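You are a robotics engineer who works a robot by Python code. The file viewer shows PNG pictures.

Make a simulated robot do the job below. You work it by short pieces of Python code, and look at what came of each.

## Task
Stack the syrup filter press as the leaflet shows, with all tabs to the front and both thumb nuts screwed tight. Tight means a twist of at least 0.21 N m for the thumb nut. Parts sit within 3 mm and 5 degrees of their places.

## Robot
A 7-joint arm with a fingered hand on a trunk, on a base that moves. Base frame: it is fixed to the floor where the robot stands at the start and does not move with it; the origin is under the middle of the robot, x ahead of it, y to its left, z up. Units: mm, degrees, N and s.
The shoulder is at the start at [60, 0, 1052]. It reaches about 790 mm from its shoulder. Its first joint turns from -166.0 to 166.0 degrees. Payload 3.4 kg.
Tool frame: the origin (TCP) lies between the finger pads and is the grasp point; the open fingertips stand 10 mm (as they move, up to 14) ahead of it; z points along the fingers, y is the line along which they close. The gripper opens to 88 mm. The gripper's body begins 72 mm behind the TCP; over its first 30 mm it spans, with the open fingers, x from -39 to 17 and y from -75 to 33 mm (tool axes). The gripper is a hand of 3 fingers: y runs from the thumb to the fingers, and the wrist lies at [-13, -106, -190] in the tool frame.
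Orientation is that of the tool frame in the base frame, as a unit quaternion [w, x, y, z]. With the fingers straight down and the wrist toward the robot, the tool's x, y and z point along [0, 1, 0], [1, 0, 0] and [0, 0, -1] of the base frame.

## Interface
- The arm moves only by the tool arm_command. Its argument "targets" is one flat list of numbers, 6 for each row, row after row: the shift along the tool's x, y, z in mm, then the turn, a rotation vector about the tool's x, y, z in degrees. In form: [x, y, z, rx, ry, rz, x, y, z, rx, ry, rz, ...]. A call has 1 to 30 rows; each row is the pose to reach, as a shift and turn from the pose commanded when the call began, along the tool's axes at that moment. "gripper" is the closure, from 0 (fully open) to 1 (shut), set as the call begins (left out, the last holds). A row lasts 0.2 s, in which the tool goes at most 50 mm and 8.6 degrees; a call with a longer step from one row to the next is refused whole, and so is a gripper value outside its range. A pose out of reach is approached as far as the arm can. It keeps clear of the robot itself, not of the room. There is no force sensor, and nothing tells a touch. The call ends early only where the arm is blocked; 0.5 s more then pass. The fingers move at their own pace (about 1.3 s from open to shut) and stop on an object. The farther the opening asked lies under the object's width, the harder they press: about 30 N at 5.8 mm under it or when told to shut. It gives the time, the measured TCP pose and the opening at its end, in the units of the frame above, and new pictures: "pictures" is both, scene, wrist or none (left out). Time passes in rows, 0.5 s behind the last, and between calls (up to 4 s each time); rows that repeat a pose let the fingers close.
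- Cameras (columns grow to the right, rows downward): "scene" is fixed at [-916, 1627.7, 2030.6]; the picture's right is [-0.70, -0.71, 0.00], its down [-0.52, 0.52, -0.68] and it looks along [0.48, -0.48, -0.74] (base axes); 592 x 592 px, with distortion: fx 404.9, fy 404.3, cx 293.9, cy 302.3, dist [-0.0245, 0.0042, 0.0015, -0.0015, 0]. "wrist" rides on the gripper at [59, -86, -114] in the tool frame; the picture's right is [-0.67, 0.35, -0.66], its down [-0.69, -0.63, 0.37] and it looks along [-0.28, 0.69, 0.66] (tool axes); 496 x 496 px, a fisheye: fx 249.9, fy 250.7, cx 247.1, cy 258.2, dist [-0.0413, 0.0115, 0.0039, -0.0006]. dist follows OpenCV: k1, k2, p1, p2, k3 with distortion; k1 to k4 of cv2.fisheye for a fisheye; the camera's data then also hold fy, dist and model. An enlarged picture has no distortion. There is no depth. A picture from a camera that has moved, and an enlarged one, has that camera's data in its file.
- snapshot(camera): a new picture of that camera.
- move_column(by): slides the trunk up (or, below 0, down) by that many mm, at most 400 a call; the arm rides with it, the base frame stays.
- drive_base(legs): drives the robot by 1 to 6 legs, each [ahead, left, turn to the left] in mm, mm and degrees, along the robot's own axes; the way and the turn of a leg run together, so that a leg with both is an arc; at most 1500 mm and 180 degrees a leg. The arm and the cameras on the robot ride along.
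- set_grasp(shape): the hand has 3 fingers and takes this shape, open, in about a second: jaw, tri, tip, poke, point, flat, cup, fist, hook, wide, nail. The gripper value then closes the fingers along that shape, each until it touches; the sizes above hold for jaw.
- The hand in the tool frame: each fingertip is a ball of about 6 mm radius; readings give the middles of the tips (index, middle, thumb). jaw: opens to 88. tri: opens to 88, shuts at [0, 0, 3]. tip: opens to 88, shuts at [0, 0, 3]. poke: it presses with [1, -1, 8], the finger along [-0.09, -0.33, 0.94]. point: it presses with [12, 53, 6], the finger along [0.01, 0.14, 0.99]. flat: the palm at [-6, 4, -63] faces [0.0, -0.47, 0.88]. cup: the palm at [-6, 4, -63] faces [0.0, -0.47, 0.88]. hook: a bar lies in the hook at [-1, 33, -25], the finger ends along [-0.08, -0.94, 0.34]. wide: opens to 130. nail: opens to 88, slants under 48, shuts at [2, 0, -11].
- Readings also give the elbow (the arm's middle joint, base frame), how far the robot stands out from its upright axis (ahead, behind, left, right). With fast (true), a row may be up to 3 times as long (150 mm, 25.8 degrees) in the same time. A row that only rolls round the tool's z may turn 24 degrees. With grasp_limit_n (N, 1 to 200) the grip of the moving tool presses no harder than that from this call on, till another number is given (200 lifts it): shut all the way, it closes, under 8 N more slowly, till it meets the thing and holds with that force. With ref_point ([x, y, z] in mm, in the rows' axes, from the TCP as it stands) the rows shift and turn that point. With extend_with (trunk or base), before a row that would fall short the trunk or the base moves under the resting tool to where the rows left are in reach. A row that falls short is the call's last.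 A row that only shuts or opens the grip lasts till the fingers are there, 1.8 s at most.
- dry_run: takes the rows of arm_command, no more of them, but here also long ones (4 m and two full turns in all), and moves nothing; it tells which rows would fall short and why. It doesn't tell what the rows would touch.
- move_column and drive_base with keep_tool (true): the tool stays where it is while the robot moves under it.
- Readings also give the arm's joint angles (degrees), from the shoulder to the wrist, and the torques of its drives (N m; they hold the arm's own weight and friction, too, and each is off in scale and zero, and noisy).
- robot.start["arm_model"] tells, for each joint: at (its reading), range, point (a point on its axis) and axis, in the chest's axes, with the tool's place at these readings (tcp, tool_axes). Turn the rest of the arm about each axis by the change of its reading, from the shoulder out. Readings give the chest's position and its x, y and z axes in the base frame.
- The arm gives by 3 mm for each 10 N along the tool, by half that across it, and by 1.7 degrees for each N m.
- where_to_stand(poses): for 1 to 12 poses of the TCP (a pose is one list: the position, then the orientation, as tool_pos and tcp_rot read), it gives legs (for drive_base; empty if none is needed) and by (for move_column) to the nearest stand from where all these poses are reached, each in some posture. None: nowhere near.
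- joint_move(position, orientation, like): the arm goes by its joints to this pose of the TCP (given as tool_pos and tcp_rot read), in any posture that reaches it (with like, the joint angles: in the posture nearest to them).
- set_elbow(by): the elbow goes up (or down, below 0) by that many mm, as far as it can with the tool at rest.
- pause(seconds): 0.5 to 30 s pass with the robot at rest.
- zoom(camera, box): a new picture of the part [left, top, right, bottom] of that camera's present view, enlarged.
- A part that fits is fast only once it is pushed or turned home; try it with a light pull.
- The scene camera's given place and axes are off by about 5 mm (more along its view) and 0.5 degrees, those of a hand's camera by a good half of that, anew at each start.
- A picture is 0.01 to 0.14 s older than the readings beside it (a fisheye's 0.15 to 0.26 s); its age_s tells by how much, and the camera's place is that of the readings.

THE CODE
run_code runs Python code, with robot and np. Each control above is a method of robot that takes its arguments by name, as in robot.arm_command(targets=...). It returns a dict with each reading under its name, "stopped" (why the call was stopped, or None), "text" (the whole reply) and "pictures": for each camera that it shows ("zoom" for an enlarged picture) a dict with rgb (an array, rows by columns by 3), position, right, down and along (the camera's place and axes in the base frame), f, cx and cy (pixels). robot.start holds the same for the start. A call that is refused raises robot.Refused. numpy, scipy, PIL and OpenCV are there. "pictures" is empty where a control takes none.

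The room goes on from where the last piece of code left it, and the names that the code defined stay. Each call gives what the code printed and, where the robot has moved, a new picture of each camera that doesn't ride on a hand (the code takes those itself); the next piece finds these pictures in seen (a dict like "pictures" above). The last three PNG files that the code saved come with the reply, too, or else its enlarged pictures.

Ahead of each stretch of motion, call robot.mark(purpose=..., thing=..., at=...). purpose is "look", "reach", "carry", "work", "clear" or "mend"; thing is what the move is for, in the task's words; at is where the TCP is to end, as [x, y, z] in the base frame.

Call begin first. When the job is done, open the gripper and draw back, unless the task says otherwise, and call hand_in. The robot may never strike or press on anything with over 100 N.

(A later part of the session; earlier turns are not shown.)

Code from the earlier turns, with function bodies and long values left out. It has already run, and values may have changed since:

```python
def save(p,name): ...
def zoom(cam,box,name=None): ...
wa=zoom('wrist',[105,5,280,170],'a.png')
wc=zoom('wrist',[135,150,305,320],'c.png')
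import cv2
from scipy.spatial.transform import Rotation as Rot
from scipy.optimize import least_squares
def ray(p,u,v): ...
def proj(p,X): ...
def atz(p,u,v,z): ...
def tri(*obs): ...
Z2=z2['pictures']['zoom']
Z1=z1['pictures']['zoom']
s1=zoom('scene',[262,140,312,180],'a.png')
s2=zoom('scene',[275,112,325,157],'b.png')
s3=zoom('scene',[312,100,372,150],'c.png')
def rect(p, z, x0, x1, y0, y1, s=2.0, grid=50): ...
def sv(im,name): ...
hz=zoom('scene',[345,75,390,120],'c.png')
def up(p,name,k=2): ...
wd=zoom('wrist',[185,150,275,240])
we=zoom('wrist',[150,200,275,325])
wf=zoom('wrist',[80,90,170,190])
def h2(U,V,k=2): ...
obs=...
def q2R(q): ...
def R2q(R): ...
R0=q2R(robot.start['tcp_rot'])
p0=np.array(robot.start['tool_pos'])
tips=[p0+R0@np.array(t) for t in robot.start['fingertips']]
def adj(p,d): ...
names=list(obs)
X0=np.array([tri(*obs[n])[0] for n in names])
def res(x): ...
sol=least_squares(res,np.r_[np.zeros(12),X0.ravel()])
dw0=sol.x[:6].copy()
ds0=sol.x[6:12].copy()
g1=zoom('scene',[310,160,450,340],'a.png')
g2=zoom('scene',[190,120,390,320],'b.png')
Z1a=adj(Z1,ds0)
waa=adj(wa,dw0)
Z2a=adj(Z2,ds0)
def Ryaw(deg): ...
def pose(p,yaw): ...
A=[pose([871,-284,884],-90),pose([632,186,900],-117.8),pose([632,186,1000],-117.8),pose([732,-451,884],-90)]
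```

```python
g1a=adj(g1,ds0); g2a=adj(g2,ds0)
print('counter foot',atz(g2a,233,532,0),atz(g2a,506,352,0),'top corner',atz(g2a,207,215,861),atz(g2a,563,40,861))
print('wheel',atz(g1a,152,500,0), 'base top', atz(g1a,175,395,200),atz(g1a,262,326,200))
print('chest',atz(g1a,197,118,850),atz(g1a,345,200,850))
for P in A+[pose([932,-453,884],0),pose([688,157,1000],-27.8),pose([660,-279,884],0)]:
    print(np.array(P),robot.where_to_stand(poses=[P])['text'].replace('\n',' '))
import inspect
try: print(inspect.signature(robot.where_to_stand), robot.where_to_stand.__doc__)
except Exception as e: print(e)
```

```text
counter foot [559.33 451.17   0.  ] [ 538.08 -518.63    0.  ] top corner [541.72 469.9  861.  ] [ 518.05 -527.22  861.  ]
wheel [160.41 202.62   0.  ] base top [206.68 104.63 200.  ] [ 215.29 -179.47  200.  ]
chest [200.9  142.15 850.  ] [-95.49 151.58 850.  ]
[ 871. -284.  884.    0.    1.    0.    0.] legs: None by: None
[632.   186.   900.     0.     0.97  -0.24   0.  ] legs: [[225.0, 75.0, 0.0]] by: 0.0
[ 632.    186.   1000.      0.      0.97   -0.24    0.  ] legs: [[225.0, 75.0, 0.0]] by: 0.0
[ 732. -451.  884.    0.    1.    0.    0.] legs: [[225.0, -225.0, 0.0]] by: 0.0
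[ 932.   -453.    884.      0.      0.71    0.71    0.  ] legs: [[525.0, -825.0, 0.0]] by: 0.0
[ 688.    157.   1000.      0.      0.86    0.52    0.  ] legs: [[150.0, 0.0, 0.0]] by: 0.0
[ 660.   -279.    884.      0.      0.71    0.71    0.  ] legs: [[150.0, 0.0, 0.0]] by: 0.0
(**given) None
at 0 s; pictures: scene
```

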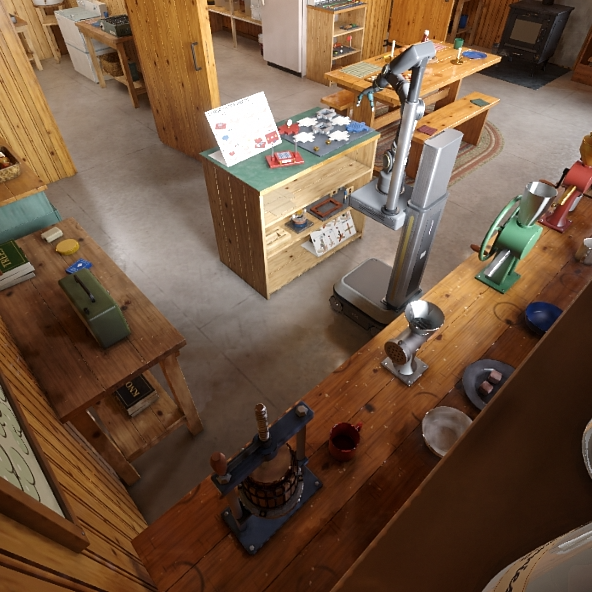

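```python
pc=np.array(robot.start['tool_pos'],float); Rc=q2R(robot.start['tcp_rot'])
def row(p,R,p_from=None,R_from=None):
    pf=pc if p_from is None else p_from; Rf=Rc if R_from is None else R_from
    return list(Rf.T@(np.array(p,float)-pf))+list(np.degrees(Rot.from_matrix(Rf.T@R).as_rotvec()))
def dry(wps,off=(0,0,0)):
    t=[]
    for p,R in wps: t+=row(np.array(p,float)-off,R)
    return robot.dry_run(targets=[float(x) for x in t])
tests={'P3':([871,-284,884],-90),'P4':([732,-451,884],-90),'P2':([597,-279,884],-90),'P1':([736,-112,884],-90),'pressTab':([632,186,900],-117.8),'pressTabHi':([632,186,1000],-117.8),'F2':([932,-453,884],0),'F1':([797,-281,884],0),'T':([937,-115,926],0),'pressW':([688,157,1000],-27.8)}
for off in [(260,-110,0),(260,-230,0)]:
    print(off)
    for n,(p,y) in tests.items():
        r=dry([(np.array(p)+[0,0,60],Ryaw(y)),(p,Ryaw(y))],np.array(off)); print('  ',n,r['text'].replace('\n',' | '))
```

```text
(260, -110, 0)
   P3 every row is in reach | fingertips at the last pose, as now bent (base frame): [[617.0, -223.0, 882.0], [603.0, -224.0, 881.0], [612.0, -124.0, 883.0]]
   P4 every row is in reach | fingertips at the last pose, as now bent (base frame): [[479.0, -391.0, 882.0], [465.0, -392.0, 881.0], [474.0, -292.0, 883.0]]
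   P2 every row is in reach | fingertips at the last pose, as now bent (base frame): [[343.0, -219.0, 882.0], [329.0, -220.0, 881.0], [338.0, -120.0, 883.0]]
   P1 every row is in reach | fingertips at the last pose, as now bent (base frame): [[482.0, -52.0, 882.0], [468.0, -53.0, 881.0], [477.0, 47.0, 883.0]]
   pressTab every row is in reach | fingertips at the last pose, as now bent (base frame): [[354.0, 249.0, 898.0], [341.0, 255.0, 897.0], [396.0, 339.0, 899.0]]
   pressTabHi would fall short: row 1, 2 (row 1: joint 6 at its end (1 is at the shoulder); short by 51.0 mm and 13.0 degrees; the last pose is in reach with the trunk moved by 50.0 mm; with extend_with the robot looks for a place from which the rows are in reach) | fingertips at the last pose, as now bent (base frame): [[354.0, 249.0, 998.0], [341.0, 255.0, 997.0], [396.0, 339.0, 999.0]]
   F2 would fall short: row 1, 2 (row 1: the arm is stretched; short by 67.0 mm and 0.0 degrees; no clear posture reaches the last pose from here; it does with the base 71.0 mm ahead and -71.0 to the left; with extend_with the robot looks for a place from which the rows are in reach) | fingertips at the last pose, as now bent (base frame): [[723.0, -338.0, 882.0], [724.0, -352.0, 881.0], [624.0, -343.0, 883.0]]
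   F1 every row is in reach | fingertips at the last pose, as now bent (base frame): [[587.0, -166.0, 882.0], [588.0, -180.0, 881.0], [488.0, -172.0, 883.0]]
   T every row is in reach | fingertips at the last pose, as now bent (base frame): [[727.0, 0.0, 924.0], [728.0, -14.0, 923.0], [628.0, -5.0, 925.0]]
   pressW every row is in reach | fingertips at the last pose, as now bent (base frame): [[474.0, 248.0, 998.0], [469.0, 235.0, 997.0], [384.0, 289.0, 999.0]]
(260, -230, 0)
   P3 every row is in reach | fingertips at the last pose, as now bent (base frame): [[617.0, -103.0, 882.0], [603.0, -104.0, 881.0], [612.0, -4.0, 883.0]]
   P4 every row is in reach | fingertips at the last pose, as now bent (base frame): [[478.0, -271.0, 882.0], [464.0, -272.0, 881.0], [473.0, -172.0, 883.0]]
   P2 every row is in reach | fingertips at the last pose, as now bent (base frame): [[343.0, -99.0, 882.0], [329.0, -100.0, 881.0], [338.0, 0.0, 883.0]]
   P1 every row is in reach | fingertips at the last pose, as now bent (base frame): [[482.0, 68.0, 882.0], [468.0, 67.0, 881.0], [477.0, 167.0, 883.0]]
   pressTab would fall short: row 1, 2 (row 1: joint 6 at its end (1 is at the shoulder); short by 86.0 mm and 17.0 degrees; no clear posture reaches the last pose from here; it does with the base 71.0 mm ahead and 71.0 to the left; it does with the tool turned by [27.0, -14.0, 0.0] degrees about the base axes; with extend_with the robot looks for a place from which the rows are in reach) | fingertips at the last pose, as now bent (base frame): [[354.0, 369.0, 898.0], [341.0, 375.0, 897.0], [395.0, 459.0, 899.0]]
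   pressTabHi would fall short: row 1, 2 (row 1: joint 6 at its end (1 is at the shoulder); short by 136.0 mm and 28.0 degrees; no clear posture reaches the last pose from here; it does with the base 141.0 mm ahead and 141.0 to the left; with extend_with the robot looks for a place from which the rows are in reach) | fingertips at the last pose, as now bent (base frame): [[354.0, 369.0, 998.0], [341.0, 375.0, 997.0], [395.0, 459.0, 999.0]]
   F2 every row is in reach | fingertips at the last pose, as now bent (base frame): [[722.0, -218.0, 882.0], [723.0, -232.0, 881.0], [623.0, -223.0, 883.0]]
   F1 every row is in reach | fingertips at the last pose, as now bent (base frame): [[587.0, -46.0, 882.0], [588.0, -60.0, 881.0], [488.0, -52.0, 883.0]]
   T every row is in reach | fingertips at the last pose, as now bent (base frame): [[727.0, 120.0, 924.0], [728.0, 106.0, 923.0], [628.0, 115.0, 925.0]]
   pressW every row is in reach | fingertips at the last pose, as now bent (base frame): [[474.0, 368.0, 998.0], [468.0, 355.0, 997.0], [384.0, 409.0, 999.0]]
at 0 s; pictures: scene
```

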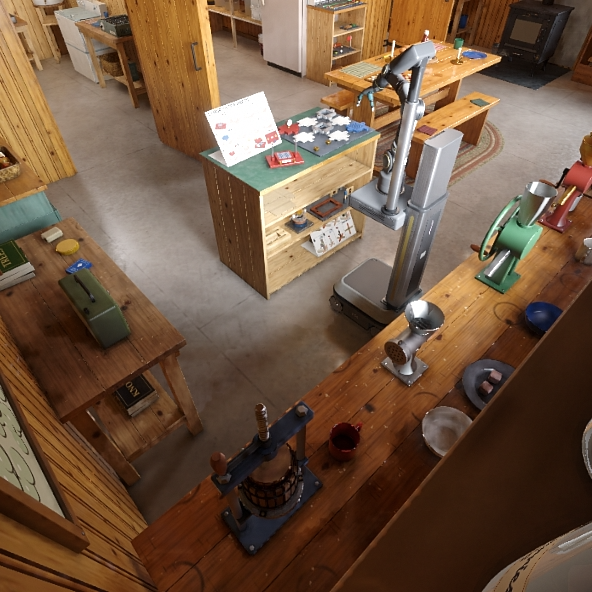

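```python
AM=robot.start['arm_model']
q_at=np.array(AM['at']); PT=np.array(AM['point']); AX=np.array(AM['axis']); AX/=np.linalg.norm(AX,axis=1)[:,None]; RG=np.array(AM['range'])
def fk(q):
    R=np.eye(3);t=np.zeros(3);pts=[]
    for i in range(7):
        pts.append(R@PT[i]+t)
        Ri=Rot.from_rotvec(AX[i]*np.radians(q[i]-q_at[i])).as_matrix()
        t=t+R@(PT[i]-Ri@PT[i]); R=R@Ri
    return R@np.array(AM['tcp'])+t, R@np.array(AM['tool_axes']).T, pts
def ik(p,R,chest,q0=None,w=0.02):
    q0=q_at if q0 is None else q0
    mid=RG.mean(1);half=(RG[:,1]-RG[:,0])/2
    def f(q):
        P,Rq,_=fk(q)
        return np.r_[P+chest-p,np.degrees(Rot.from_matrix(R.T@Rq).as_rotvec())*5,w*(q-q0)*0.3,((q-mid)/half)**6*2]
    s=least_squares(f,np.clip(q0,RG[:,0]+1,RG[:,1]-1),bounds=(RG[:,0],RG[:,1]))
    return s.x,np.linalg.norm(s.fun[:6])
for ch in [(260,-110,1110),(260,-60,1110),(260,-20,1110),(260,-60,1060)]:
    print(ch)
    for n,(p,y) in tests.items():
        q,e=ik(np.array(p,float),Ryaw(y),np.array(ch,float)); print('  ',n,q.round(0),round(e,1))
```

```text
(260, -110, 1110)
   P3 [-11.  72. -42.  52.   3.  59.  85.] 0.0
   P4 [ -6.  63. -54.  87.  22.  31.  53.] 0.0
   P2 [-57.  55. -72. 138.  42.  22.  48.] 0.0
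   P1 [-58.  58. -56. 101.  12.  50.  96.] 0.0
   pressTab [105. -72. 125.  61.  34. 102. 145.] 0.0
   pressTabHi [105. -62. 123.  58.  28. 112. 144.] 0.1
   F2 [ 35.  86.   2.  14.  24.  47. -47.] 36.2
   F1 [ 46.  41.  24. 102.  23.   8. -55.] 0.0
   T [ -4.  52. -10.  69.  20.  23. -15.] 0.0
   pressW [-52.  22.  -4. 102. -44.  55. 102.] 0.0
(260, -60, 1110)
   P3 [ -4.  74. -40.  47.   2.  58.  82.] 0.0
   P4 [  5.  65. -50.  77.  20.  32.  50.] 0.0
   P2 [-43.  52. -69. 134.  44.  17.  37.] 0.0
   P1 [-54.  58. -59. 104.  15.  45.  89.] 0.0
   pressTab [100. -68. 121.  76.  33.  95. 137.] 0.0
   pressTabHi [ 99. -58. 116.  74.  26. 105. 136.] 0.0
   F2 [ 38.  87.  -5.  14.  34.  46. -52.] 61.1
   F1 [ 49.  45.  21.  95.  30.  14. -65.] 0.0
   T [  3.  53.  -7.  67.  22.  25. -23.] 0.0
   pressW [-40.  16.   4. 112. -49.  51. 103.] 0.0
(260, -20, 1110)
   P3 [  3.  77. -38.  39.   1.  59.  79.] 0.0
   P4 [ 14.  68. -46.  67.  17.  35.  50.] 0.0
   P2 [-32.  50. -66. 130.  44.  14.  30.] 0.0
   P1 [-50.  59. -60. 105.  17.  42.  82.] 0.0
   pressTab [ 98. -66. 118.  86.  32.  90. 132.] 0.0
   pressTabHi [ 96. -56. 111.  84.  25. 100. 130.] 0.0
   F2 [ 39.  87. -15.  14.  46.  46. -56.] 82.4
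   F1 [ 48.  48.  16.  87.  34.  20. -70.] 0.0
   T [  9.  55.  -5.  64.  23.  27. -28.] 0.0
   pressW [-30.  11.  10. 119. -52.  48. 102.] 0.0
(260, -60, 1060)
   P3 [ -4.  68. -41.  48.   1.  62.  79.] 0.0
   P4 [  4.  58. -50.  77.  15.  37.  50.] 0.0
   P2 [-52.  50. -82. 135.  37.  25.  38.] 0.0
   P1 [-56.  50. -62. 104.   7.  50.  90.] 0.0
   pressTab [ 99. -63. 117.  76.  30. 100. 136.] 0.0
   pressTabHi [101. -52. 117.  70.  21. 111. 137.] 0.1
   F2 [ 38.  82.  -5.  14.  33.  50. -49.] 59.7
   F1 [ 41.  36.  11.  95.  37.  22. -66.] 0.0
   T [  3.  48.  -8.  66.  19.  31. -20.] 0.0
   pressW [-32.  11.  13. 108. -46.  58.  96.] 0.0
at 0 s; pictures: none, as the robot has not moved
```

```python
LOG=[]
def show(r,full=False):
    R=q2R(r['tcp_rot'])
    print('t',r['clock'],'pos',r['tool_pos'],'yaw %.2f'%yaw_of(R),'z-axis',R[:,2].round(4).tolist(),'grip',r['grip_width'],'stop',r['stopped'])
    print('   tips',r['fingertips'],'q',r['joint angles'],'tq',r['joint torques'])
    if full: print(r['text'])
def yaw_of(R): return np.degrees(np.arctan2(R[1,1],R[0,1]))
robot.mark(purpose='reach',thing='first filter paper',at=[871,-284,884])
r=robot.move_column(by=50); show(r)
r=robot.drive_base(legs=[[260,-40,0]]); show(r,True)
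last=r
w1=robot.snapshot(camera='wrist'); W1=w1['pictures']['wrist']; up(W1,'a.png'); print(w1['text'])
hz1=zoom('scene',[290,50,390,150],'b.png')
```

```text
t 1.3 pos [377.1, -140.7, 1221.8] yaw -0.16 z-axis [0.0014, -0.0014, -1.0] grip 87.3 stop None
   tips [[4.4, 49.9, 1.9], [-9.1, 50.3, 3.1], [-0.3, -50.1, 1.1]] q [25.3, -17.9, -8.1, 104.8, 19.2, 62.4, -37.9] tq [-0.22, -2.96, 0.44, -6.43, 0.07, -0.27, 0.02]
t 3.2 pos [637.2, -180.4, 1221.0] yaw -0.16 z-axis [0.0014, -0.0014, -1.0] grip 87.3 stop None
   tips [[4.4, 49.9, 1.9], [-9.1, 50.3, 3.1], [-0.3, -50.1, 1.1]] q [25.3, -17.9, -8.1, 104.7, 19.2, 62.5, -37.9] tq [-0.39, -3.28, 0.44, -5.7, 0.12, -0.46, -0.03]
clock: 3.2
tool_pos: [637.2, -180.4, 1221.0]
tcp_rot: [0.001, 0.708, 0.706, 0.0]
grip_width: 87.3
shape: jaw
fingertips: [[4.4, 49.9, 1.9], [-9.1, 50.3, 3.1], [-0.3, -50.1, 1.1]]
joint angles: [25.3, -17.9, -8.1, 104.7, 19.2, 62.5, -37.9]
joint torques: [-0.39, -3.28, 0.44, -5.7, 0.12, -0.46, -0.03]
elbow: [273.5, -26.4, 1360.0]
trunk travel left (down, up): [-576.0, 14.0]
robot x, y, heading: [259.0, -38.7, -0.0]
stands out: [441.0, 267.0, 257.0, 257.0]
chest position: [258.5, -38.5, 1102.4]
chest axes: [[1.0, -0.0014, 0.0012], [0.0014, 1.0, -0.0005], [-0.0012, 0.0005, 1.0]]
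taken
at 3 s; pictures: scene, a.png, b.png
```

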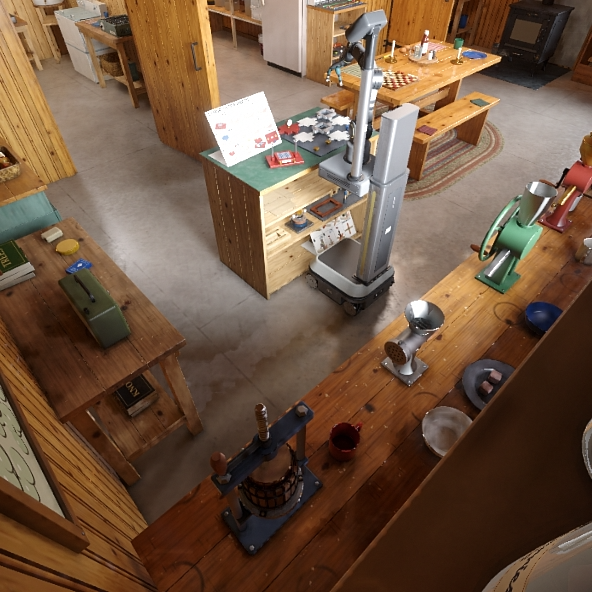

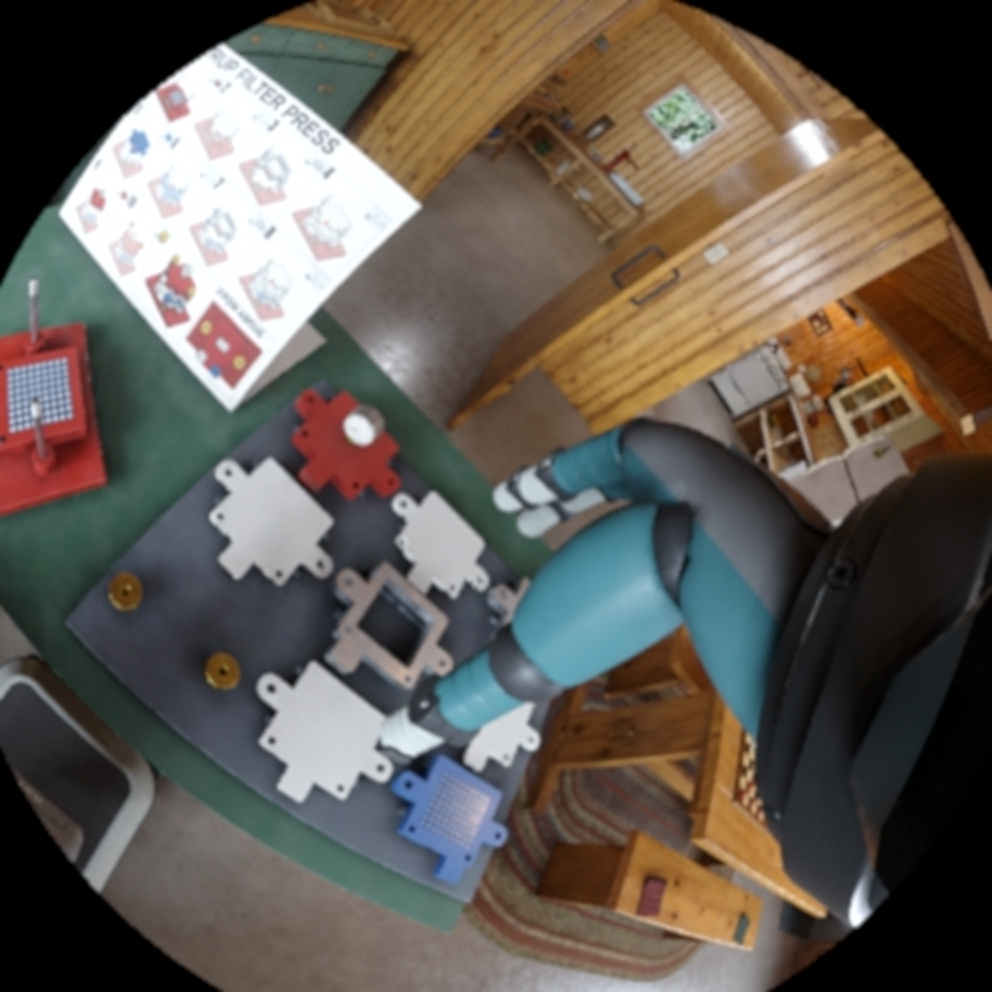

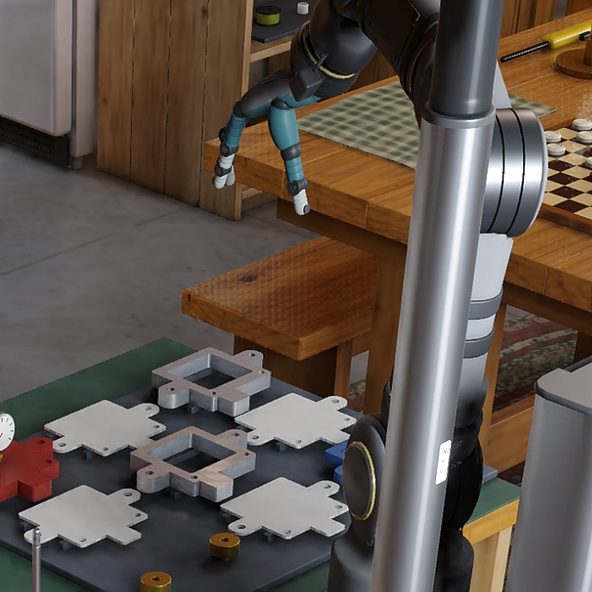

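```python
from scipy.ndimage import map_coordinates, gaussian_filter
DW=dw0.copy()
def outline(tab=0.0,step=4.0,holes=True,window=False):
    # part frame: x toward the back (away from the tab), y to the left; returns points and outward normals
    P=[];N=[]
    def seg(a,b,n):
        a=np.array(a,float);b=np.array(b,float);k=max(2,int(np.linalg.norm(b-a)/step)+1)
        for s in np.linspace(0,1,k): P.append(a+s*(b-a));N.append(n)
    seg((50,-44),(50,44),(1,0))
    for s in (1,-1):
        seg((19,50*s),(44,50*s),(0,s)); seg((-44,50*s),(-19,50*s),(0,s))
        seg((14,54*s),(14,68*s),(1,0)); seg((-14,54*s),(-14,68*s),(-1,0))
        seg((-71,tab+14*s),(-55,tab+14*s),(0,s))
    if tab+19<44: seg((-50,tab+19),(-50,44),(-1,0))
    if tab-19>-44: seg((-50,-44),(-50,tab-19),(-1,0))
    seg((-76,tab-9),(-76,tab+9),(-1,0))
    if holes:
        for s in (1,-1):
            for a in np.arange(0,360,30):
                c=np.array([np.cos(np.radians(a)),np.sin(np.radians(a))]); P.append(np.array([0,68*s])+HR*c);N.append(-c)
    return np.array(P,float),np.array(N,float)
HR=4.6
def zoom_at(raw,X,half=42,dw=None):
    uv=proj(adj(raw,DW if dw is None else dw),X); c=(uv.max(0)+uv.min(0))/2; h=max(half,(uv.max(0)-uv.min(0)).max()/2+4)
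    b=[c[0]-h,c[1]-h,c[0]+h,c[1]+h]
    b=[int(np.clip(round(v),0,496)) for v in b]
    return robot.zoom(camera='wrist',box=b)['pictures']['zoom']
def T4(x,y,z,yaw,roll=0,pitch=0):
    return Rot.from_euler('ZYX',[yaw,pitch,roll],degrees=True).as_matrix(),np.array([x,y,z],float)
def corners(R,t,th=0): return (R@np.array([[52,52,0],[52,-52,0],[-52,52,-th],[-52,-52,-th],[0,84,0],[0,-84,0],[-80,0,-th]]).T).T+t
def model_pts(cam,R,t,P,N,th,sil=True):
    X=(R@np.c_[P,np.zeros(len(P))].T).T+t; n=(R@np.c_[N,np.zeros(len(P))].T).T
    facing=np.einsum('ij,ij->i',n,cam['position']-X)>0
    M=np.c_[P,np.where(facing&sil,-th,0.0)]
    return M,np.c_[N,np.zeros(len(P))],facing
def find_edges(pic,cam,R,t,M,N3,rng=2.0,sign=0,minG=6):
    X=(R@M.T).T+t; n=(R@N3.T).T; tg=np.cross(R[:,2],n)
    uv=proj(cam,X); ut=proj(cam,X+tg*0.5)-uv; ut/=np.linalg.norm(ut,axis=1)[:,None]
    un=np.c_[-ut[:,1],ut[:,0]]; dn=proj(cam,X+n)-uv; sc=np.einsum('ij,ij->i',dn,un); un*=np.sign(sc)[:,None]; sc=np.abs(sc)
    im=np.asarray(pic['rgb']).astype(float); H,Wd=im.shape[:2]
    out=[]
    for i in range(len(M)):
        L=max(3,rng*sc[i]); s=np.arange(-L-2,L+2.01,0.25)
        g=uv[i][None,None]+s[None,:,None]*un[i]+np.array([-1.5,0,1.5])[:,None,None]*ut[i]
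        if g.min()<1 or g[...,0].max()>Wd-2 or g[...,1].max()>H-2: continue
        pr=np.stack([map_coordinates(im[...,c],[g[...,1],g[...,0]],order=1).mean(0) for c in range(3)],1)
        d=gaussian_filter(pr,(4,0),order=(1,0))*4
        G=np.linalg.norm(d,axis=1)/np.sqrt(3) if sign==0 else sign*d.mean(1)
        G[:8]=0;G[-8:]=0;k=np.argmax(G)
        if G[k]<minG or k<=8 or k>=len(G)-9: continue
        out.append((i,*(uv[i]+s[k]*un[i]),*un[i],sc[i],G[k]))
    return np.array(out).reshape(-1,7)
def eres(cam,R,t,M,E):
    i=E[:,0].astype(int); uv=proj(cam,(R@M[i].T).T+t)
    return np.einsum('ij,ij->i',uv-E[:,1:3],E[:,3:5])
def fit_part(pic,x0,kind,free=(0,1,3),rngs=(5,2.5,1.2),dw=None,sig=None):
    cam=adj(pic,DW if dw is None else dw); x=np.array(list(x0)+[0]*(6-len(x0)),float); K=KIND[kind]; P,N=outline(K['tab']); free=list(free); xp=x.copy()
    for rng in rngs:
        R,t=T4(*x); M,N3,fc=model_pts(cam,R,t,P,N,K['th'],K['sil'])
        E=find_edges(pic,cam,R,t,M,N3,rng,K['sign'],K['minG'])
        def f(v):
            y=x.copy();y[free]=v; r=eres(cam,*T4(*y),M,E)/np.maximum(E[:,5],1.0)
            return r if sig is None else np.r_[r,0.2*(v-xp[free])/np.array(sig)]
        s=least_squares(f,x[free],loss='cauchy',f_scale=max(0.2,rng/8)); x[free]=s.x
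    r=s.fun[:len(E)]; ok=np.abs(r)<0.6
    return dict(x=x,M=M,E=E[ok],pic=pic,n=int(ok.sum()),rms=float(np.sqrt(np.mean(r[ok]**2))),kind=kind,r=r[ok],cam=cam)
KIND={'paper':dict(tab=0,th=3,sil=True,sign=-1,minG=6),'frame':dict(tab=28,th=16,sil=False,sign=0,minG=3),'blue':dict(tab=-28,th=12,sil=False,sign=0,minG=3),'top':dict(tab=0,th=16,sil=False,sign=0,minG=2)}
def draw(F,k=2,extra=None):
    im=cv2.resize(np.asarray(F['pic']['rgb']).astype(np.uint8),None,fx=k,fy=k,interpolation=cv2.INTER_CUBIC); R,t=T4(*F['x'])
    for u in proj(F['cam'],(R@F['M'].T).T+t): cv2.circle(im,tuple(int(v) for v in np.round((u+0.5)*k-0.5)),2,(0,255,0),-1)
    for e in F['E']: cv2.circle(im,tuple(int(v) for v in np.round((e[1:3]+0.5)*k-0.5)),1,(255,0,255),-1)
    return im
PARTS={'P1':('paper',[798.7,-112.6,880.3,-0.6]),'P2':('paper',[659.8,-279,880.3,-0.6]),'P3':('paper',[934.5,-284,880.3,-0.6]),'P4':('paper',[795.5,-451,880.3,-0.6]),
'F1':('frame',[797,-281.4,893.3,-0.6]),'F2':('frame',[932,-453,893.3,-0.6]),'B':('blue',[657,-448,889.3,-0.6]),'T':('top',[936.8,-114.9,893.3,-0.6])}
FITS={}
for n in ['P1','P2','P3','F1','T','B']:
    kind,x=PARTS[n]; pic=zoom_at(W1,corners(*T4(*x))); F=fit_part(pic,x,kind); FITS[(1,n)]=F; print(n,F['x'],F['n'],round(F['rms'],2))
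for n,pic in [('P1',wd),('P2',we),('T',wd)]:
    kind,x=PARTS[n]; F=fit_part(pic,x,kind); FITS[(0,n)]=F; print('view0',n,F['x'],F['n'],round(F['rms'],2))
sv(draw(FITS[(1,'P1')]),'a.png'); sv(draw(FITS[(1,'F1')]),'b.png'); sv(draw(FITS[(1,'B')]),'c.png')
```

```text
P1 [ 797.46 -111.91  880.3    -0.84    0.      0.  ] 98 0.27
P2 [ 657.96 -279.13  880.3    -0.84    0.      0.  ] 99 0.2
P3 [ 932.96 -283.03  880.3    -0.7     0.      0.  ] 90 0.23
F1 [ 795.1  -280.82  893.3    -0.83    0.      0.  ] 98 0.18
T [ 934.5  -113.37  893.3    -0.7     0.      0.  ] 84 0.22
B [ 655.08 -446.27  889.3    -0.85    0.      0.  ] 92 0.22
view0 P1 [ 799.76 -112.85  880.3    -0.73    0.      0.  ] 86 0.18
view0 P2 [ 660.42 -280.09  880.3    -0.82    0.      0.  ] 79 0.14
view0 T [ 936.48 -114.74  893.3    -0.78    0.      0.  ] 93 0.26
at 3 s; pictures: a.png, b.png, c.png
```

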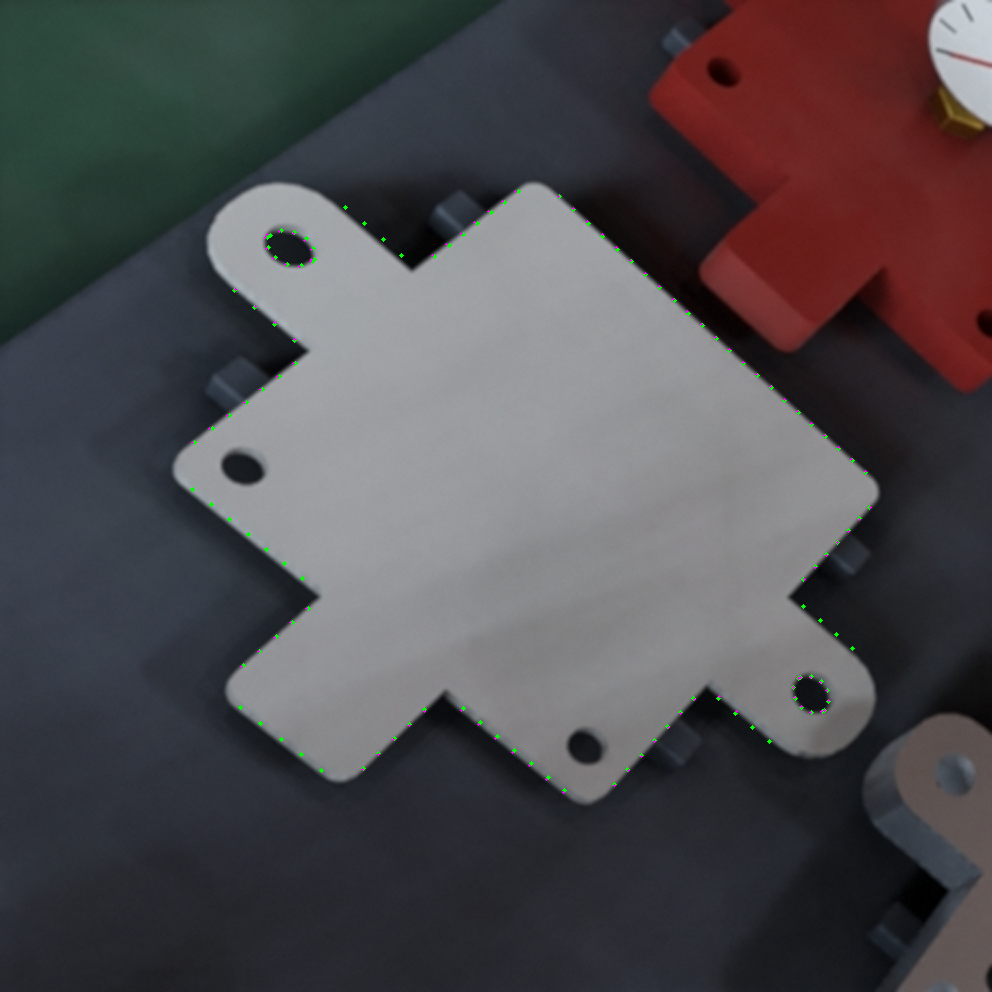

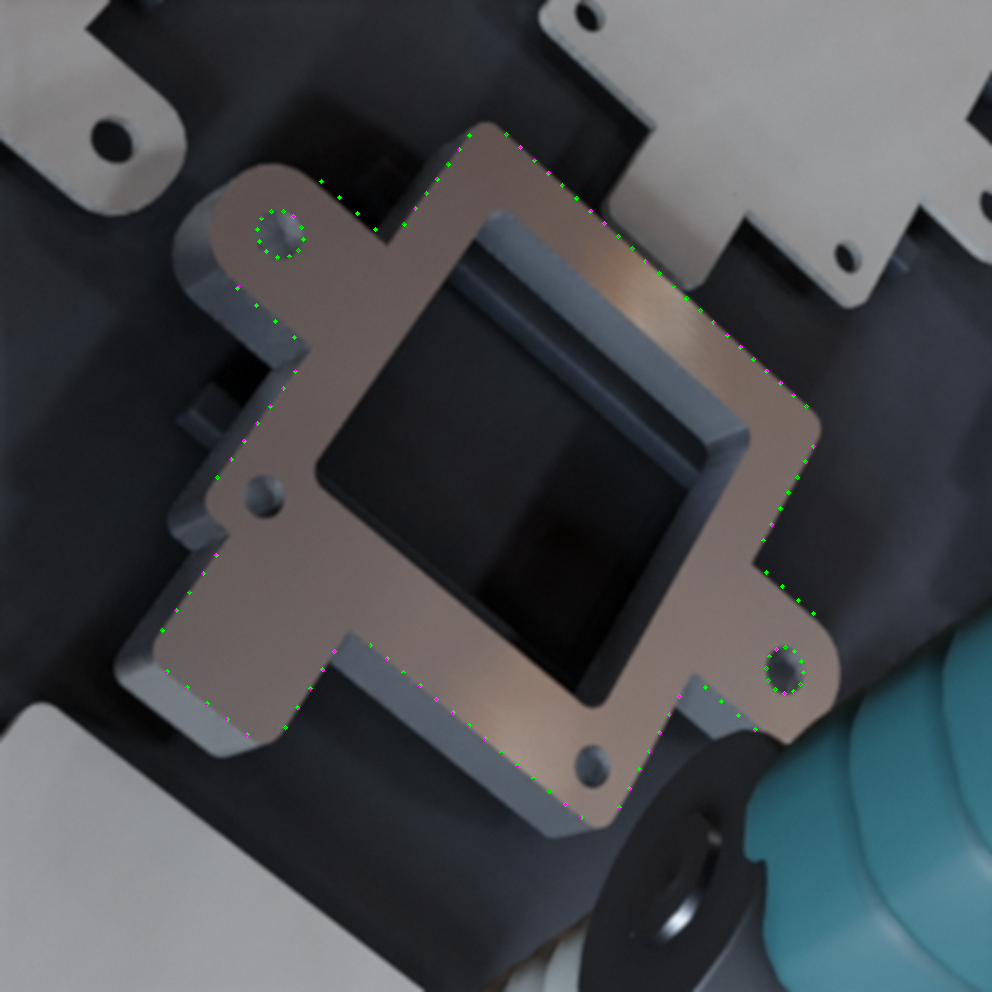

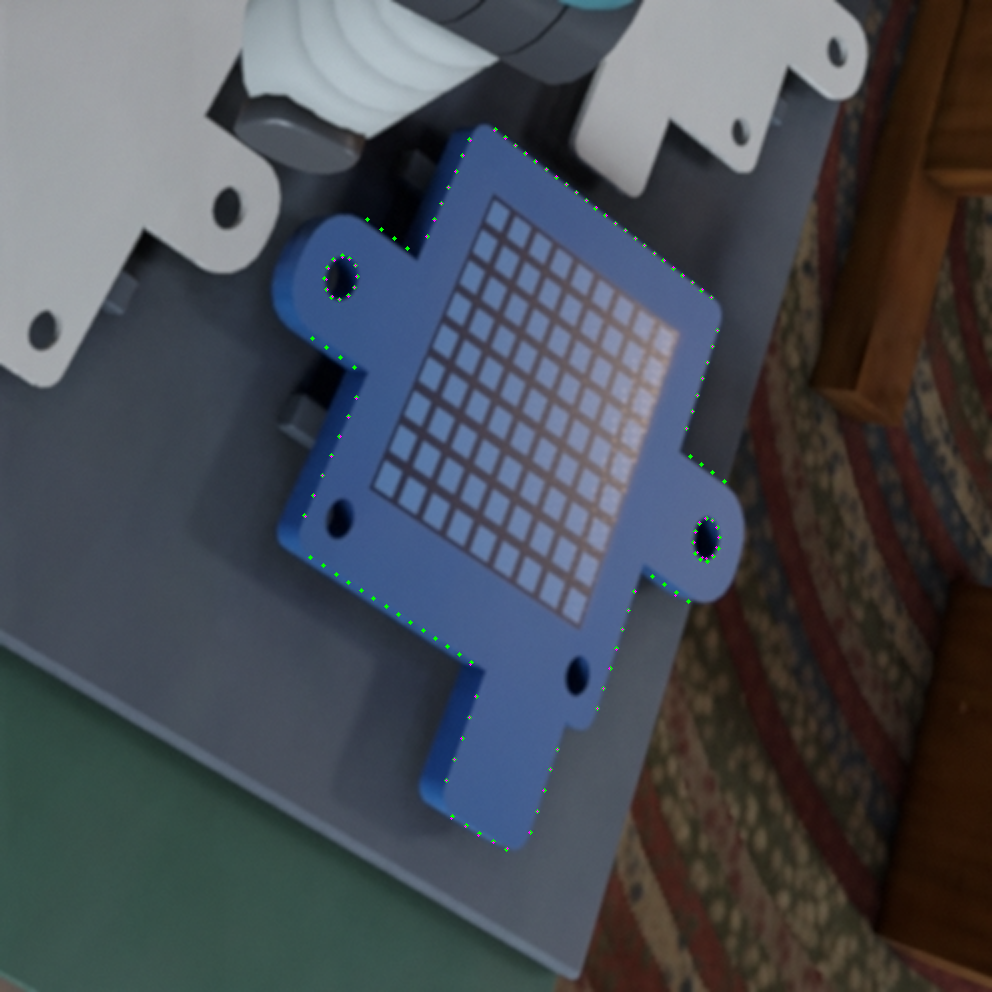

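```python
_outline=outline
def outline(tab=0.0,step=4.0,holes=True):
    P,N=_outline(tab,step,holes); m=(np.abs(np.abs(P[:,0])-14)<1e-6)&(np.abs(P[:,1])>53); P[m,0]*=13/14; return P,N
from scipy.spatial.transform import Slerp
pc=np.array(last['tool_pos'],float); Rc=q2R(last['tcp_rot'])
def plan(wps,v=45,w=7.8,blend=40,acc=14,vend=None):
    # wps: (pos,R[,speed cap in mm a row on the way to it]); returns poses, one a row
    Ps=[pc.copy()]+[np.array(a[0],float) for a in wps]; Rs=[Rc]+[a[1] for a in wps]; caps=[a[2] if len(a)>2 else v for a in wps]
    rv=[Rot.from_matrix(R@Rc.T).as_rotvec() for R in Rs]
    Z=[np.r_[p,np.degrees(r)] for p,r in zip(Ps,rv)]
    def ln(d): return max(np.linalg.norm(d[:3]),np.linalg.norm(d[3:])*v/w)
    pts=[Z[0]];cp=[caps[0]]
    def lin(a,b,c):
        n=max(1,int(ln(b-a)/0.25))
        for s in np.arange(1,n+1)/n: pts.append(a+s*(b-a));cp.append(c)
    cur=Z[0]
    for i in range(1,len(Z)):
        if i<len(Z)-1:
            bl=blend[i-1] if hasattr(blend,'__len__') else blend
            l0=ln(Z[i]-Z[i-1]);l1=ln(Z[i+1]-Z[i]); b0=min(bl,l0*0.5);b1=min(bl,l1*0.5)
            a=Z[i]+(Z[i-1]-Z[i])*b0/max(l0,1e-9); b=Z[i]+(Z[i+1]-Z[i])*b1/max(l1,1e-9)
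            lin(cur,a,caps[i-1]); n=max(2,int((b0+b1)/0.25))
            for s in np.arange(1,n+1)/n: pts.append((1-s)**2*a+2*s*(1-s)*Z[i]+s*s*b);cp.append(max(caps[i-1],caps[i]))
            cur=b
        else: lin(cur,Z[i],caps[i-1])
    pts=np.array(pts);ds=np.array([max(ln(d),1e-6) for d in np.diff(pts,axis=0)]); vv=np.array(cp,float); vv[0]=min(vv[0],acc/2);vv[-1]=min(vv[-1],acc/3 if vend is None else vend)
    for i in range(1,len(vv)): vv[i]=min(vv[i],np.sqrt(vv[i-1]**2+2*acc*ds[i-1]))
    for i in range(len(vv)-2,-1,-1): vv[i]=min(vv[i],np.sqrt(vv[i+1]**2+2*acc*ds[i]))
    T=np.r_[0,np.cumsum(2*ds/(vv[1:]+vv[:-1]))]; n=max(1,int(np.ceil(T[-1]))); ts=np.arange(1,n+1)*T[-1]/n
    Q=np.stack([np.interp(ts,T,pts[:,k]) for k in range(6)],1)
    return [(q[:3],Rot.from_rotvec(np.radians(q[3:])).as_matrix()@Rc) for q in Q]
def run(poses,grip=None,quiet=False,**kw):
    global pc,Rc,last
    for i in range(0,len(poses),30):
        ch=poses[i:i+30]; t=[float(x) for p,R in ch for x in row(p,R)]
        a=dict(kw)
        if grip is not None and i==0: a['gripper']=float(grip)
        r=robot.arm_command(targets=t,**a); last=r; LOG.append(r)
        pc,Rc=np.array(ch[-1][0],float),ch[-1][1]
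        if r['stopped']:
            print('STOPPED',r['text']); pc=np.array(r['tool_pos'],float); Rc=q2R(r['tcp_rot']); break
    if not quiet:
        show(r); print('   meas-cmd',np.array(r['tool_pos'])-pc,np.degrees(Rot.from_matrix(q2R(r['tcp_rot'])@Rc.T).as_rotvec()),'rows',len(poses))
    return r
def check(poses):
    idx=np.unique(np.linspace(0,len(poses)-1,min(30,len(poses))).round().astype(int))
    t=robot.dry_run(targets=[float(x) for i in idx for x in row(*poses[i])])['text']
    ok=t.startswith('every row'); 
    if not ok: print(t)
    return ok
def go(wps,grip=None,kw={},**pk):
    ps=plan(wps,**pk)
    if not check(ps): raise RuntimeError('out of reach')
    return run(ps,grip,**kw)
robot.mark(purpose='reach',thing='first filter paper',at=[870.5,-282.7,884])
r=go([([870.5,-282.7,960],Ryaw(-90.75)),([870.5,-282.7,915],Ryaw(-90.75))],grip=0.5)
def snap(name=None):
    p=robot.snapshot(camera='wrist')['pictures']['wrist']
    if name: up(p,name)
    return p
W2=snap('a.png'); print({k:v for k,v in W2.items() if k!='rgb'})
for n in ['P3','F2']:
    kind,x=PARTS[n]; pic=zoom_at(W2,corners(*T4(*x))); F=fit_part(pic,x,kind); FITS[(2,n)]=F; print(n,F['x'],F['n'],round(F['rms'],2))
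sv(draw(FITS[(2,'P3')]),'b.png')
hz2=zoom('scene',[295,100,335,140],'c.png')
```

```text
t 6.8 pos [868.9, -282.7, 915.4] yaw -90.46 z-axis [-0.0, -0.002, -1.0] grip 43.0 stop None
   tips [[5.0, 28.0, 3.2], [-9.6, 28.3, 2.9], [-0.5, -27.5, 1.9]] q [13.4, 65.7, -2.1, 44.1, -37.8, 65.7, 91.0] tq [-0.33, -12.2, -0.06, -5.57, -0.36, -0.1, -0.01]
   meas-cmd [-1.6  0.   0.4] [-0.11  0.    0.29] rows 15
{'position': array([ 929.5, -197.1, 1027.8]), 'right': array([-0.67, -0.34,  0.66]), 'down': array([-0.68,  0.64, -0.37]), 'along': array([-0.29, -0.69, -0.66]), 'f': 249.9, 'cx': 247.1, 'cy': 258.2, 'fy': 250.7, 'dist': array([-0.04,  0.01,  0.  , -0.  ]), 'model': 'fisheye', 'age_s': 0.167}
P3 [ 929.01 -282.93  880.3    -1.08    0.      0.  ] 64 0.23
F2 [ 931.56 -448.78  893.3    -0.63    0.      0.  ] 36 0.3
at 7 s; pictures: scene, a.png, b.png, c.png
```

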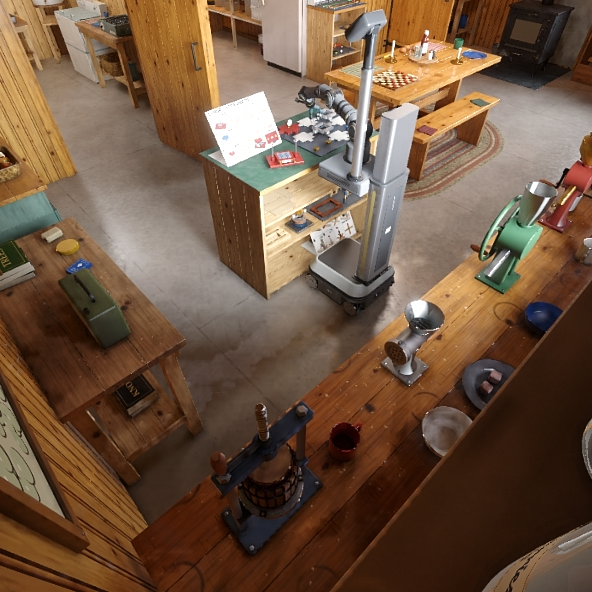

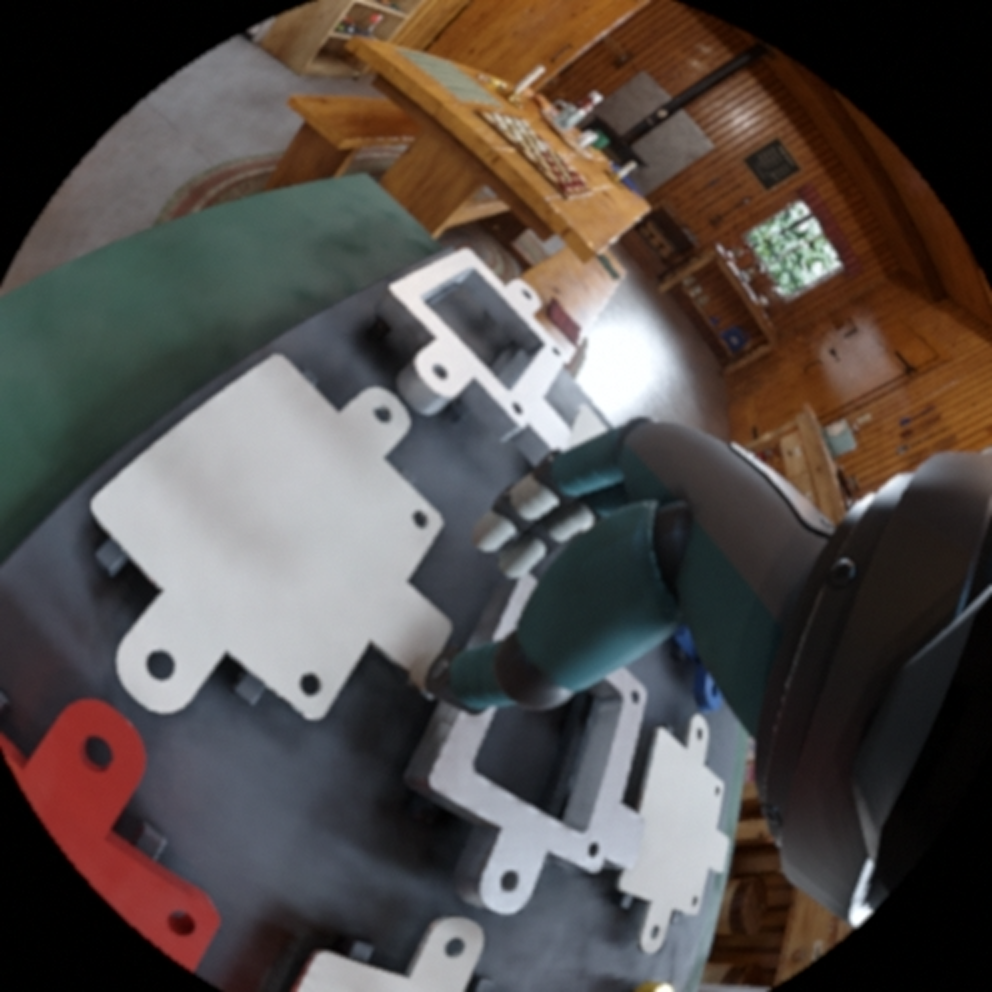

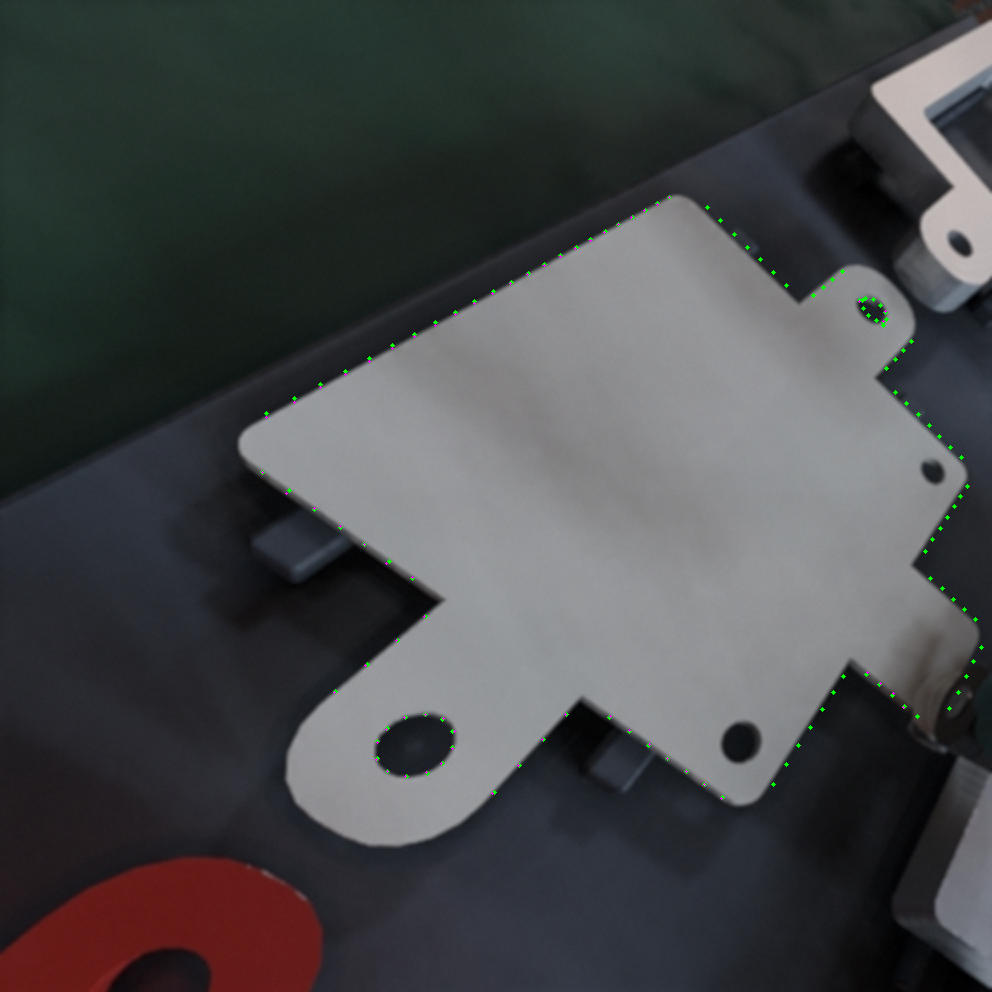

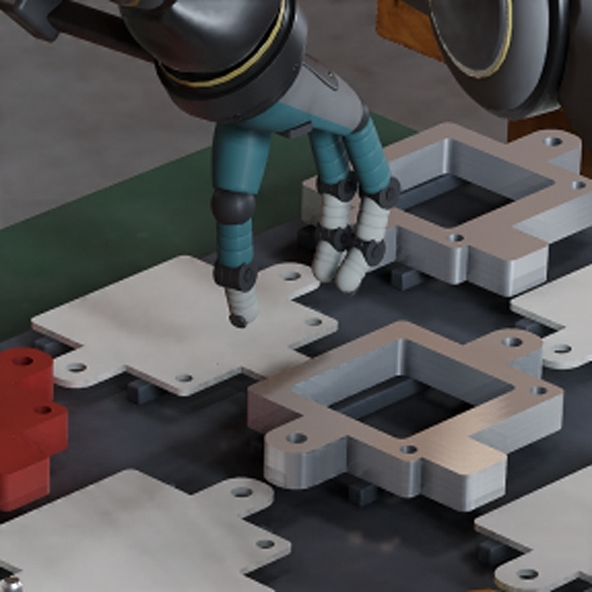

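```python
F=fit_part(FITS[(2,'P3')]['pic'],PARTS['P3'][1],'paper',free=(0,1,2,3),rngs=(5,3,1.5,1)); print(F['x'],F['n'],F['rms']); 
F=fit_part(F['pic'],F['x'],'paper',free=range(6),rngs=(1.5,1)); print(F['x'],F['n'],F['rms']); FITS[(2,'P3')]=F
F=fit_part(FITS[(2,'F2')]['pic'],[929,-451,891,-0.8],'frame',free=(0,1,2,3),rngs=(5,3,1.5,1)); print(F['x'],F['n'],F['rms']); FITS[(2,'F2')]=F
pic=zoom_at(W2,corners(*T4(*PARTS['P2'][1]))); F=fit_part(pic,[655,-280,878,-0.8],'paper',free=(0,1,2,3),rngs=(7,3,1.5,1)); print(F['x'],F['n'],F['rms']); FITS[(2,'P2')]=F
for k in list(FITS):
    if k[0]<2:
        F=FITS[k]; F=fit_part(F['pic'],F['x'],F['kind'],free=(0,1,2,3),rngs=(2,1.2)); FITS[k]=F; print(k,F['x'],F['n'],round(F['rms'],2))
sv(draw(FITS[(2,'P3')]),'a.png');sv(draw(FITS[(2,'F2')]),'b.png');sv(draw(FITS[(2,'P2')]),'c.png')
```

```text
[ 929.43 -283.18  878.4    -0.83    0.      0.  ] 109 0.15476498076449255
[ 929.38 -283.23  878.48   -0.81    0.2    -0.16] 109 0.1335731031589019
[ 927.17 -450.52  892.32   -0.93    0.      0.  ] 63 0.15382369334907037
[ 655.66 -279.31  877.87   -1.11    0.      0.  ] 76 0.20683583452545487
(1, 'P1') [ 795.84 -111.88  882.89   -0.73    0.      0.  ] 120 0.14
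(1, 'P2') [ 657.54 -278.62  881.8    -0.82    0.      0.  ] 115 0.14
(1, 'P3') [ 929.98 -281.91  883.35   -0.72    0.      0.  ] 113 0.2
(1, 'F1') [ 794.25 -280.26  894.83   -0.74    0.      0.  ] 112 0.12
(1, 'T') [ 933.42 -113.4   894.71   -0.69    0.      0.  ] 95 0.14
(1, 'B') [ 655.34 -446.69  888.75   -0.82    0.      0.  ] 97 0.16
(0, 'P1') [ 796.01 -112.7   883.02   -0.77    0.      0.  ] 116 0.22
(0, 'P2') [ 657.66 -278.84  882.93   -0.92    0.      0.  ] 102 0.26
(0, 'T') [ 934.71 -114.64  894.49   -0.72    0.      0.  ] 101 0.2
at 7 s; pictures: a.png, b.png, c.png
```

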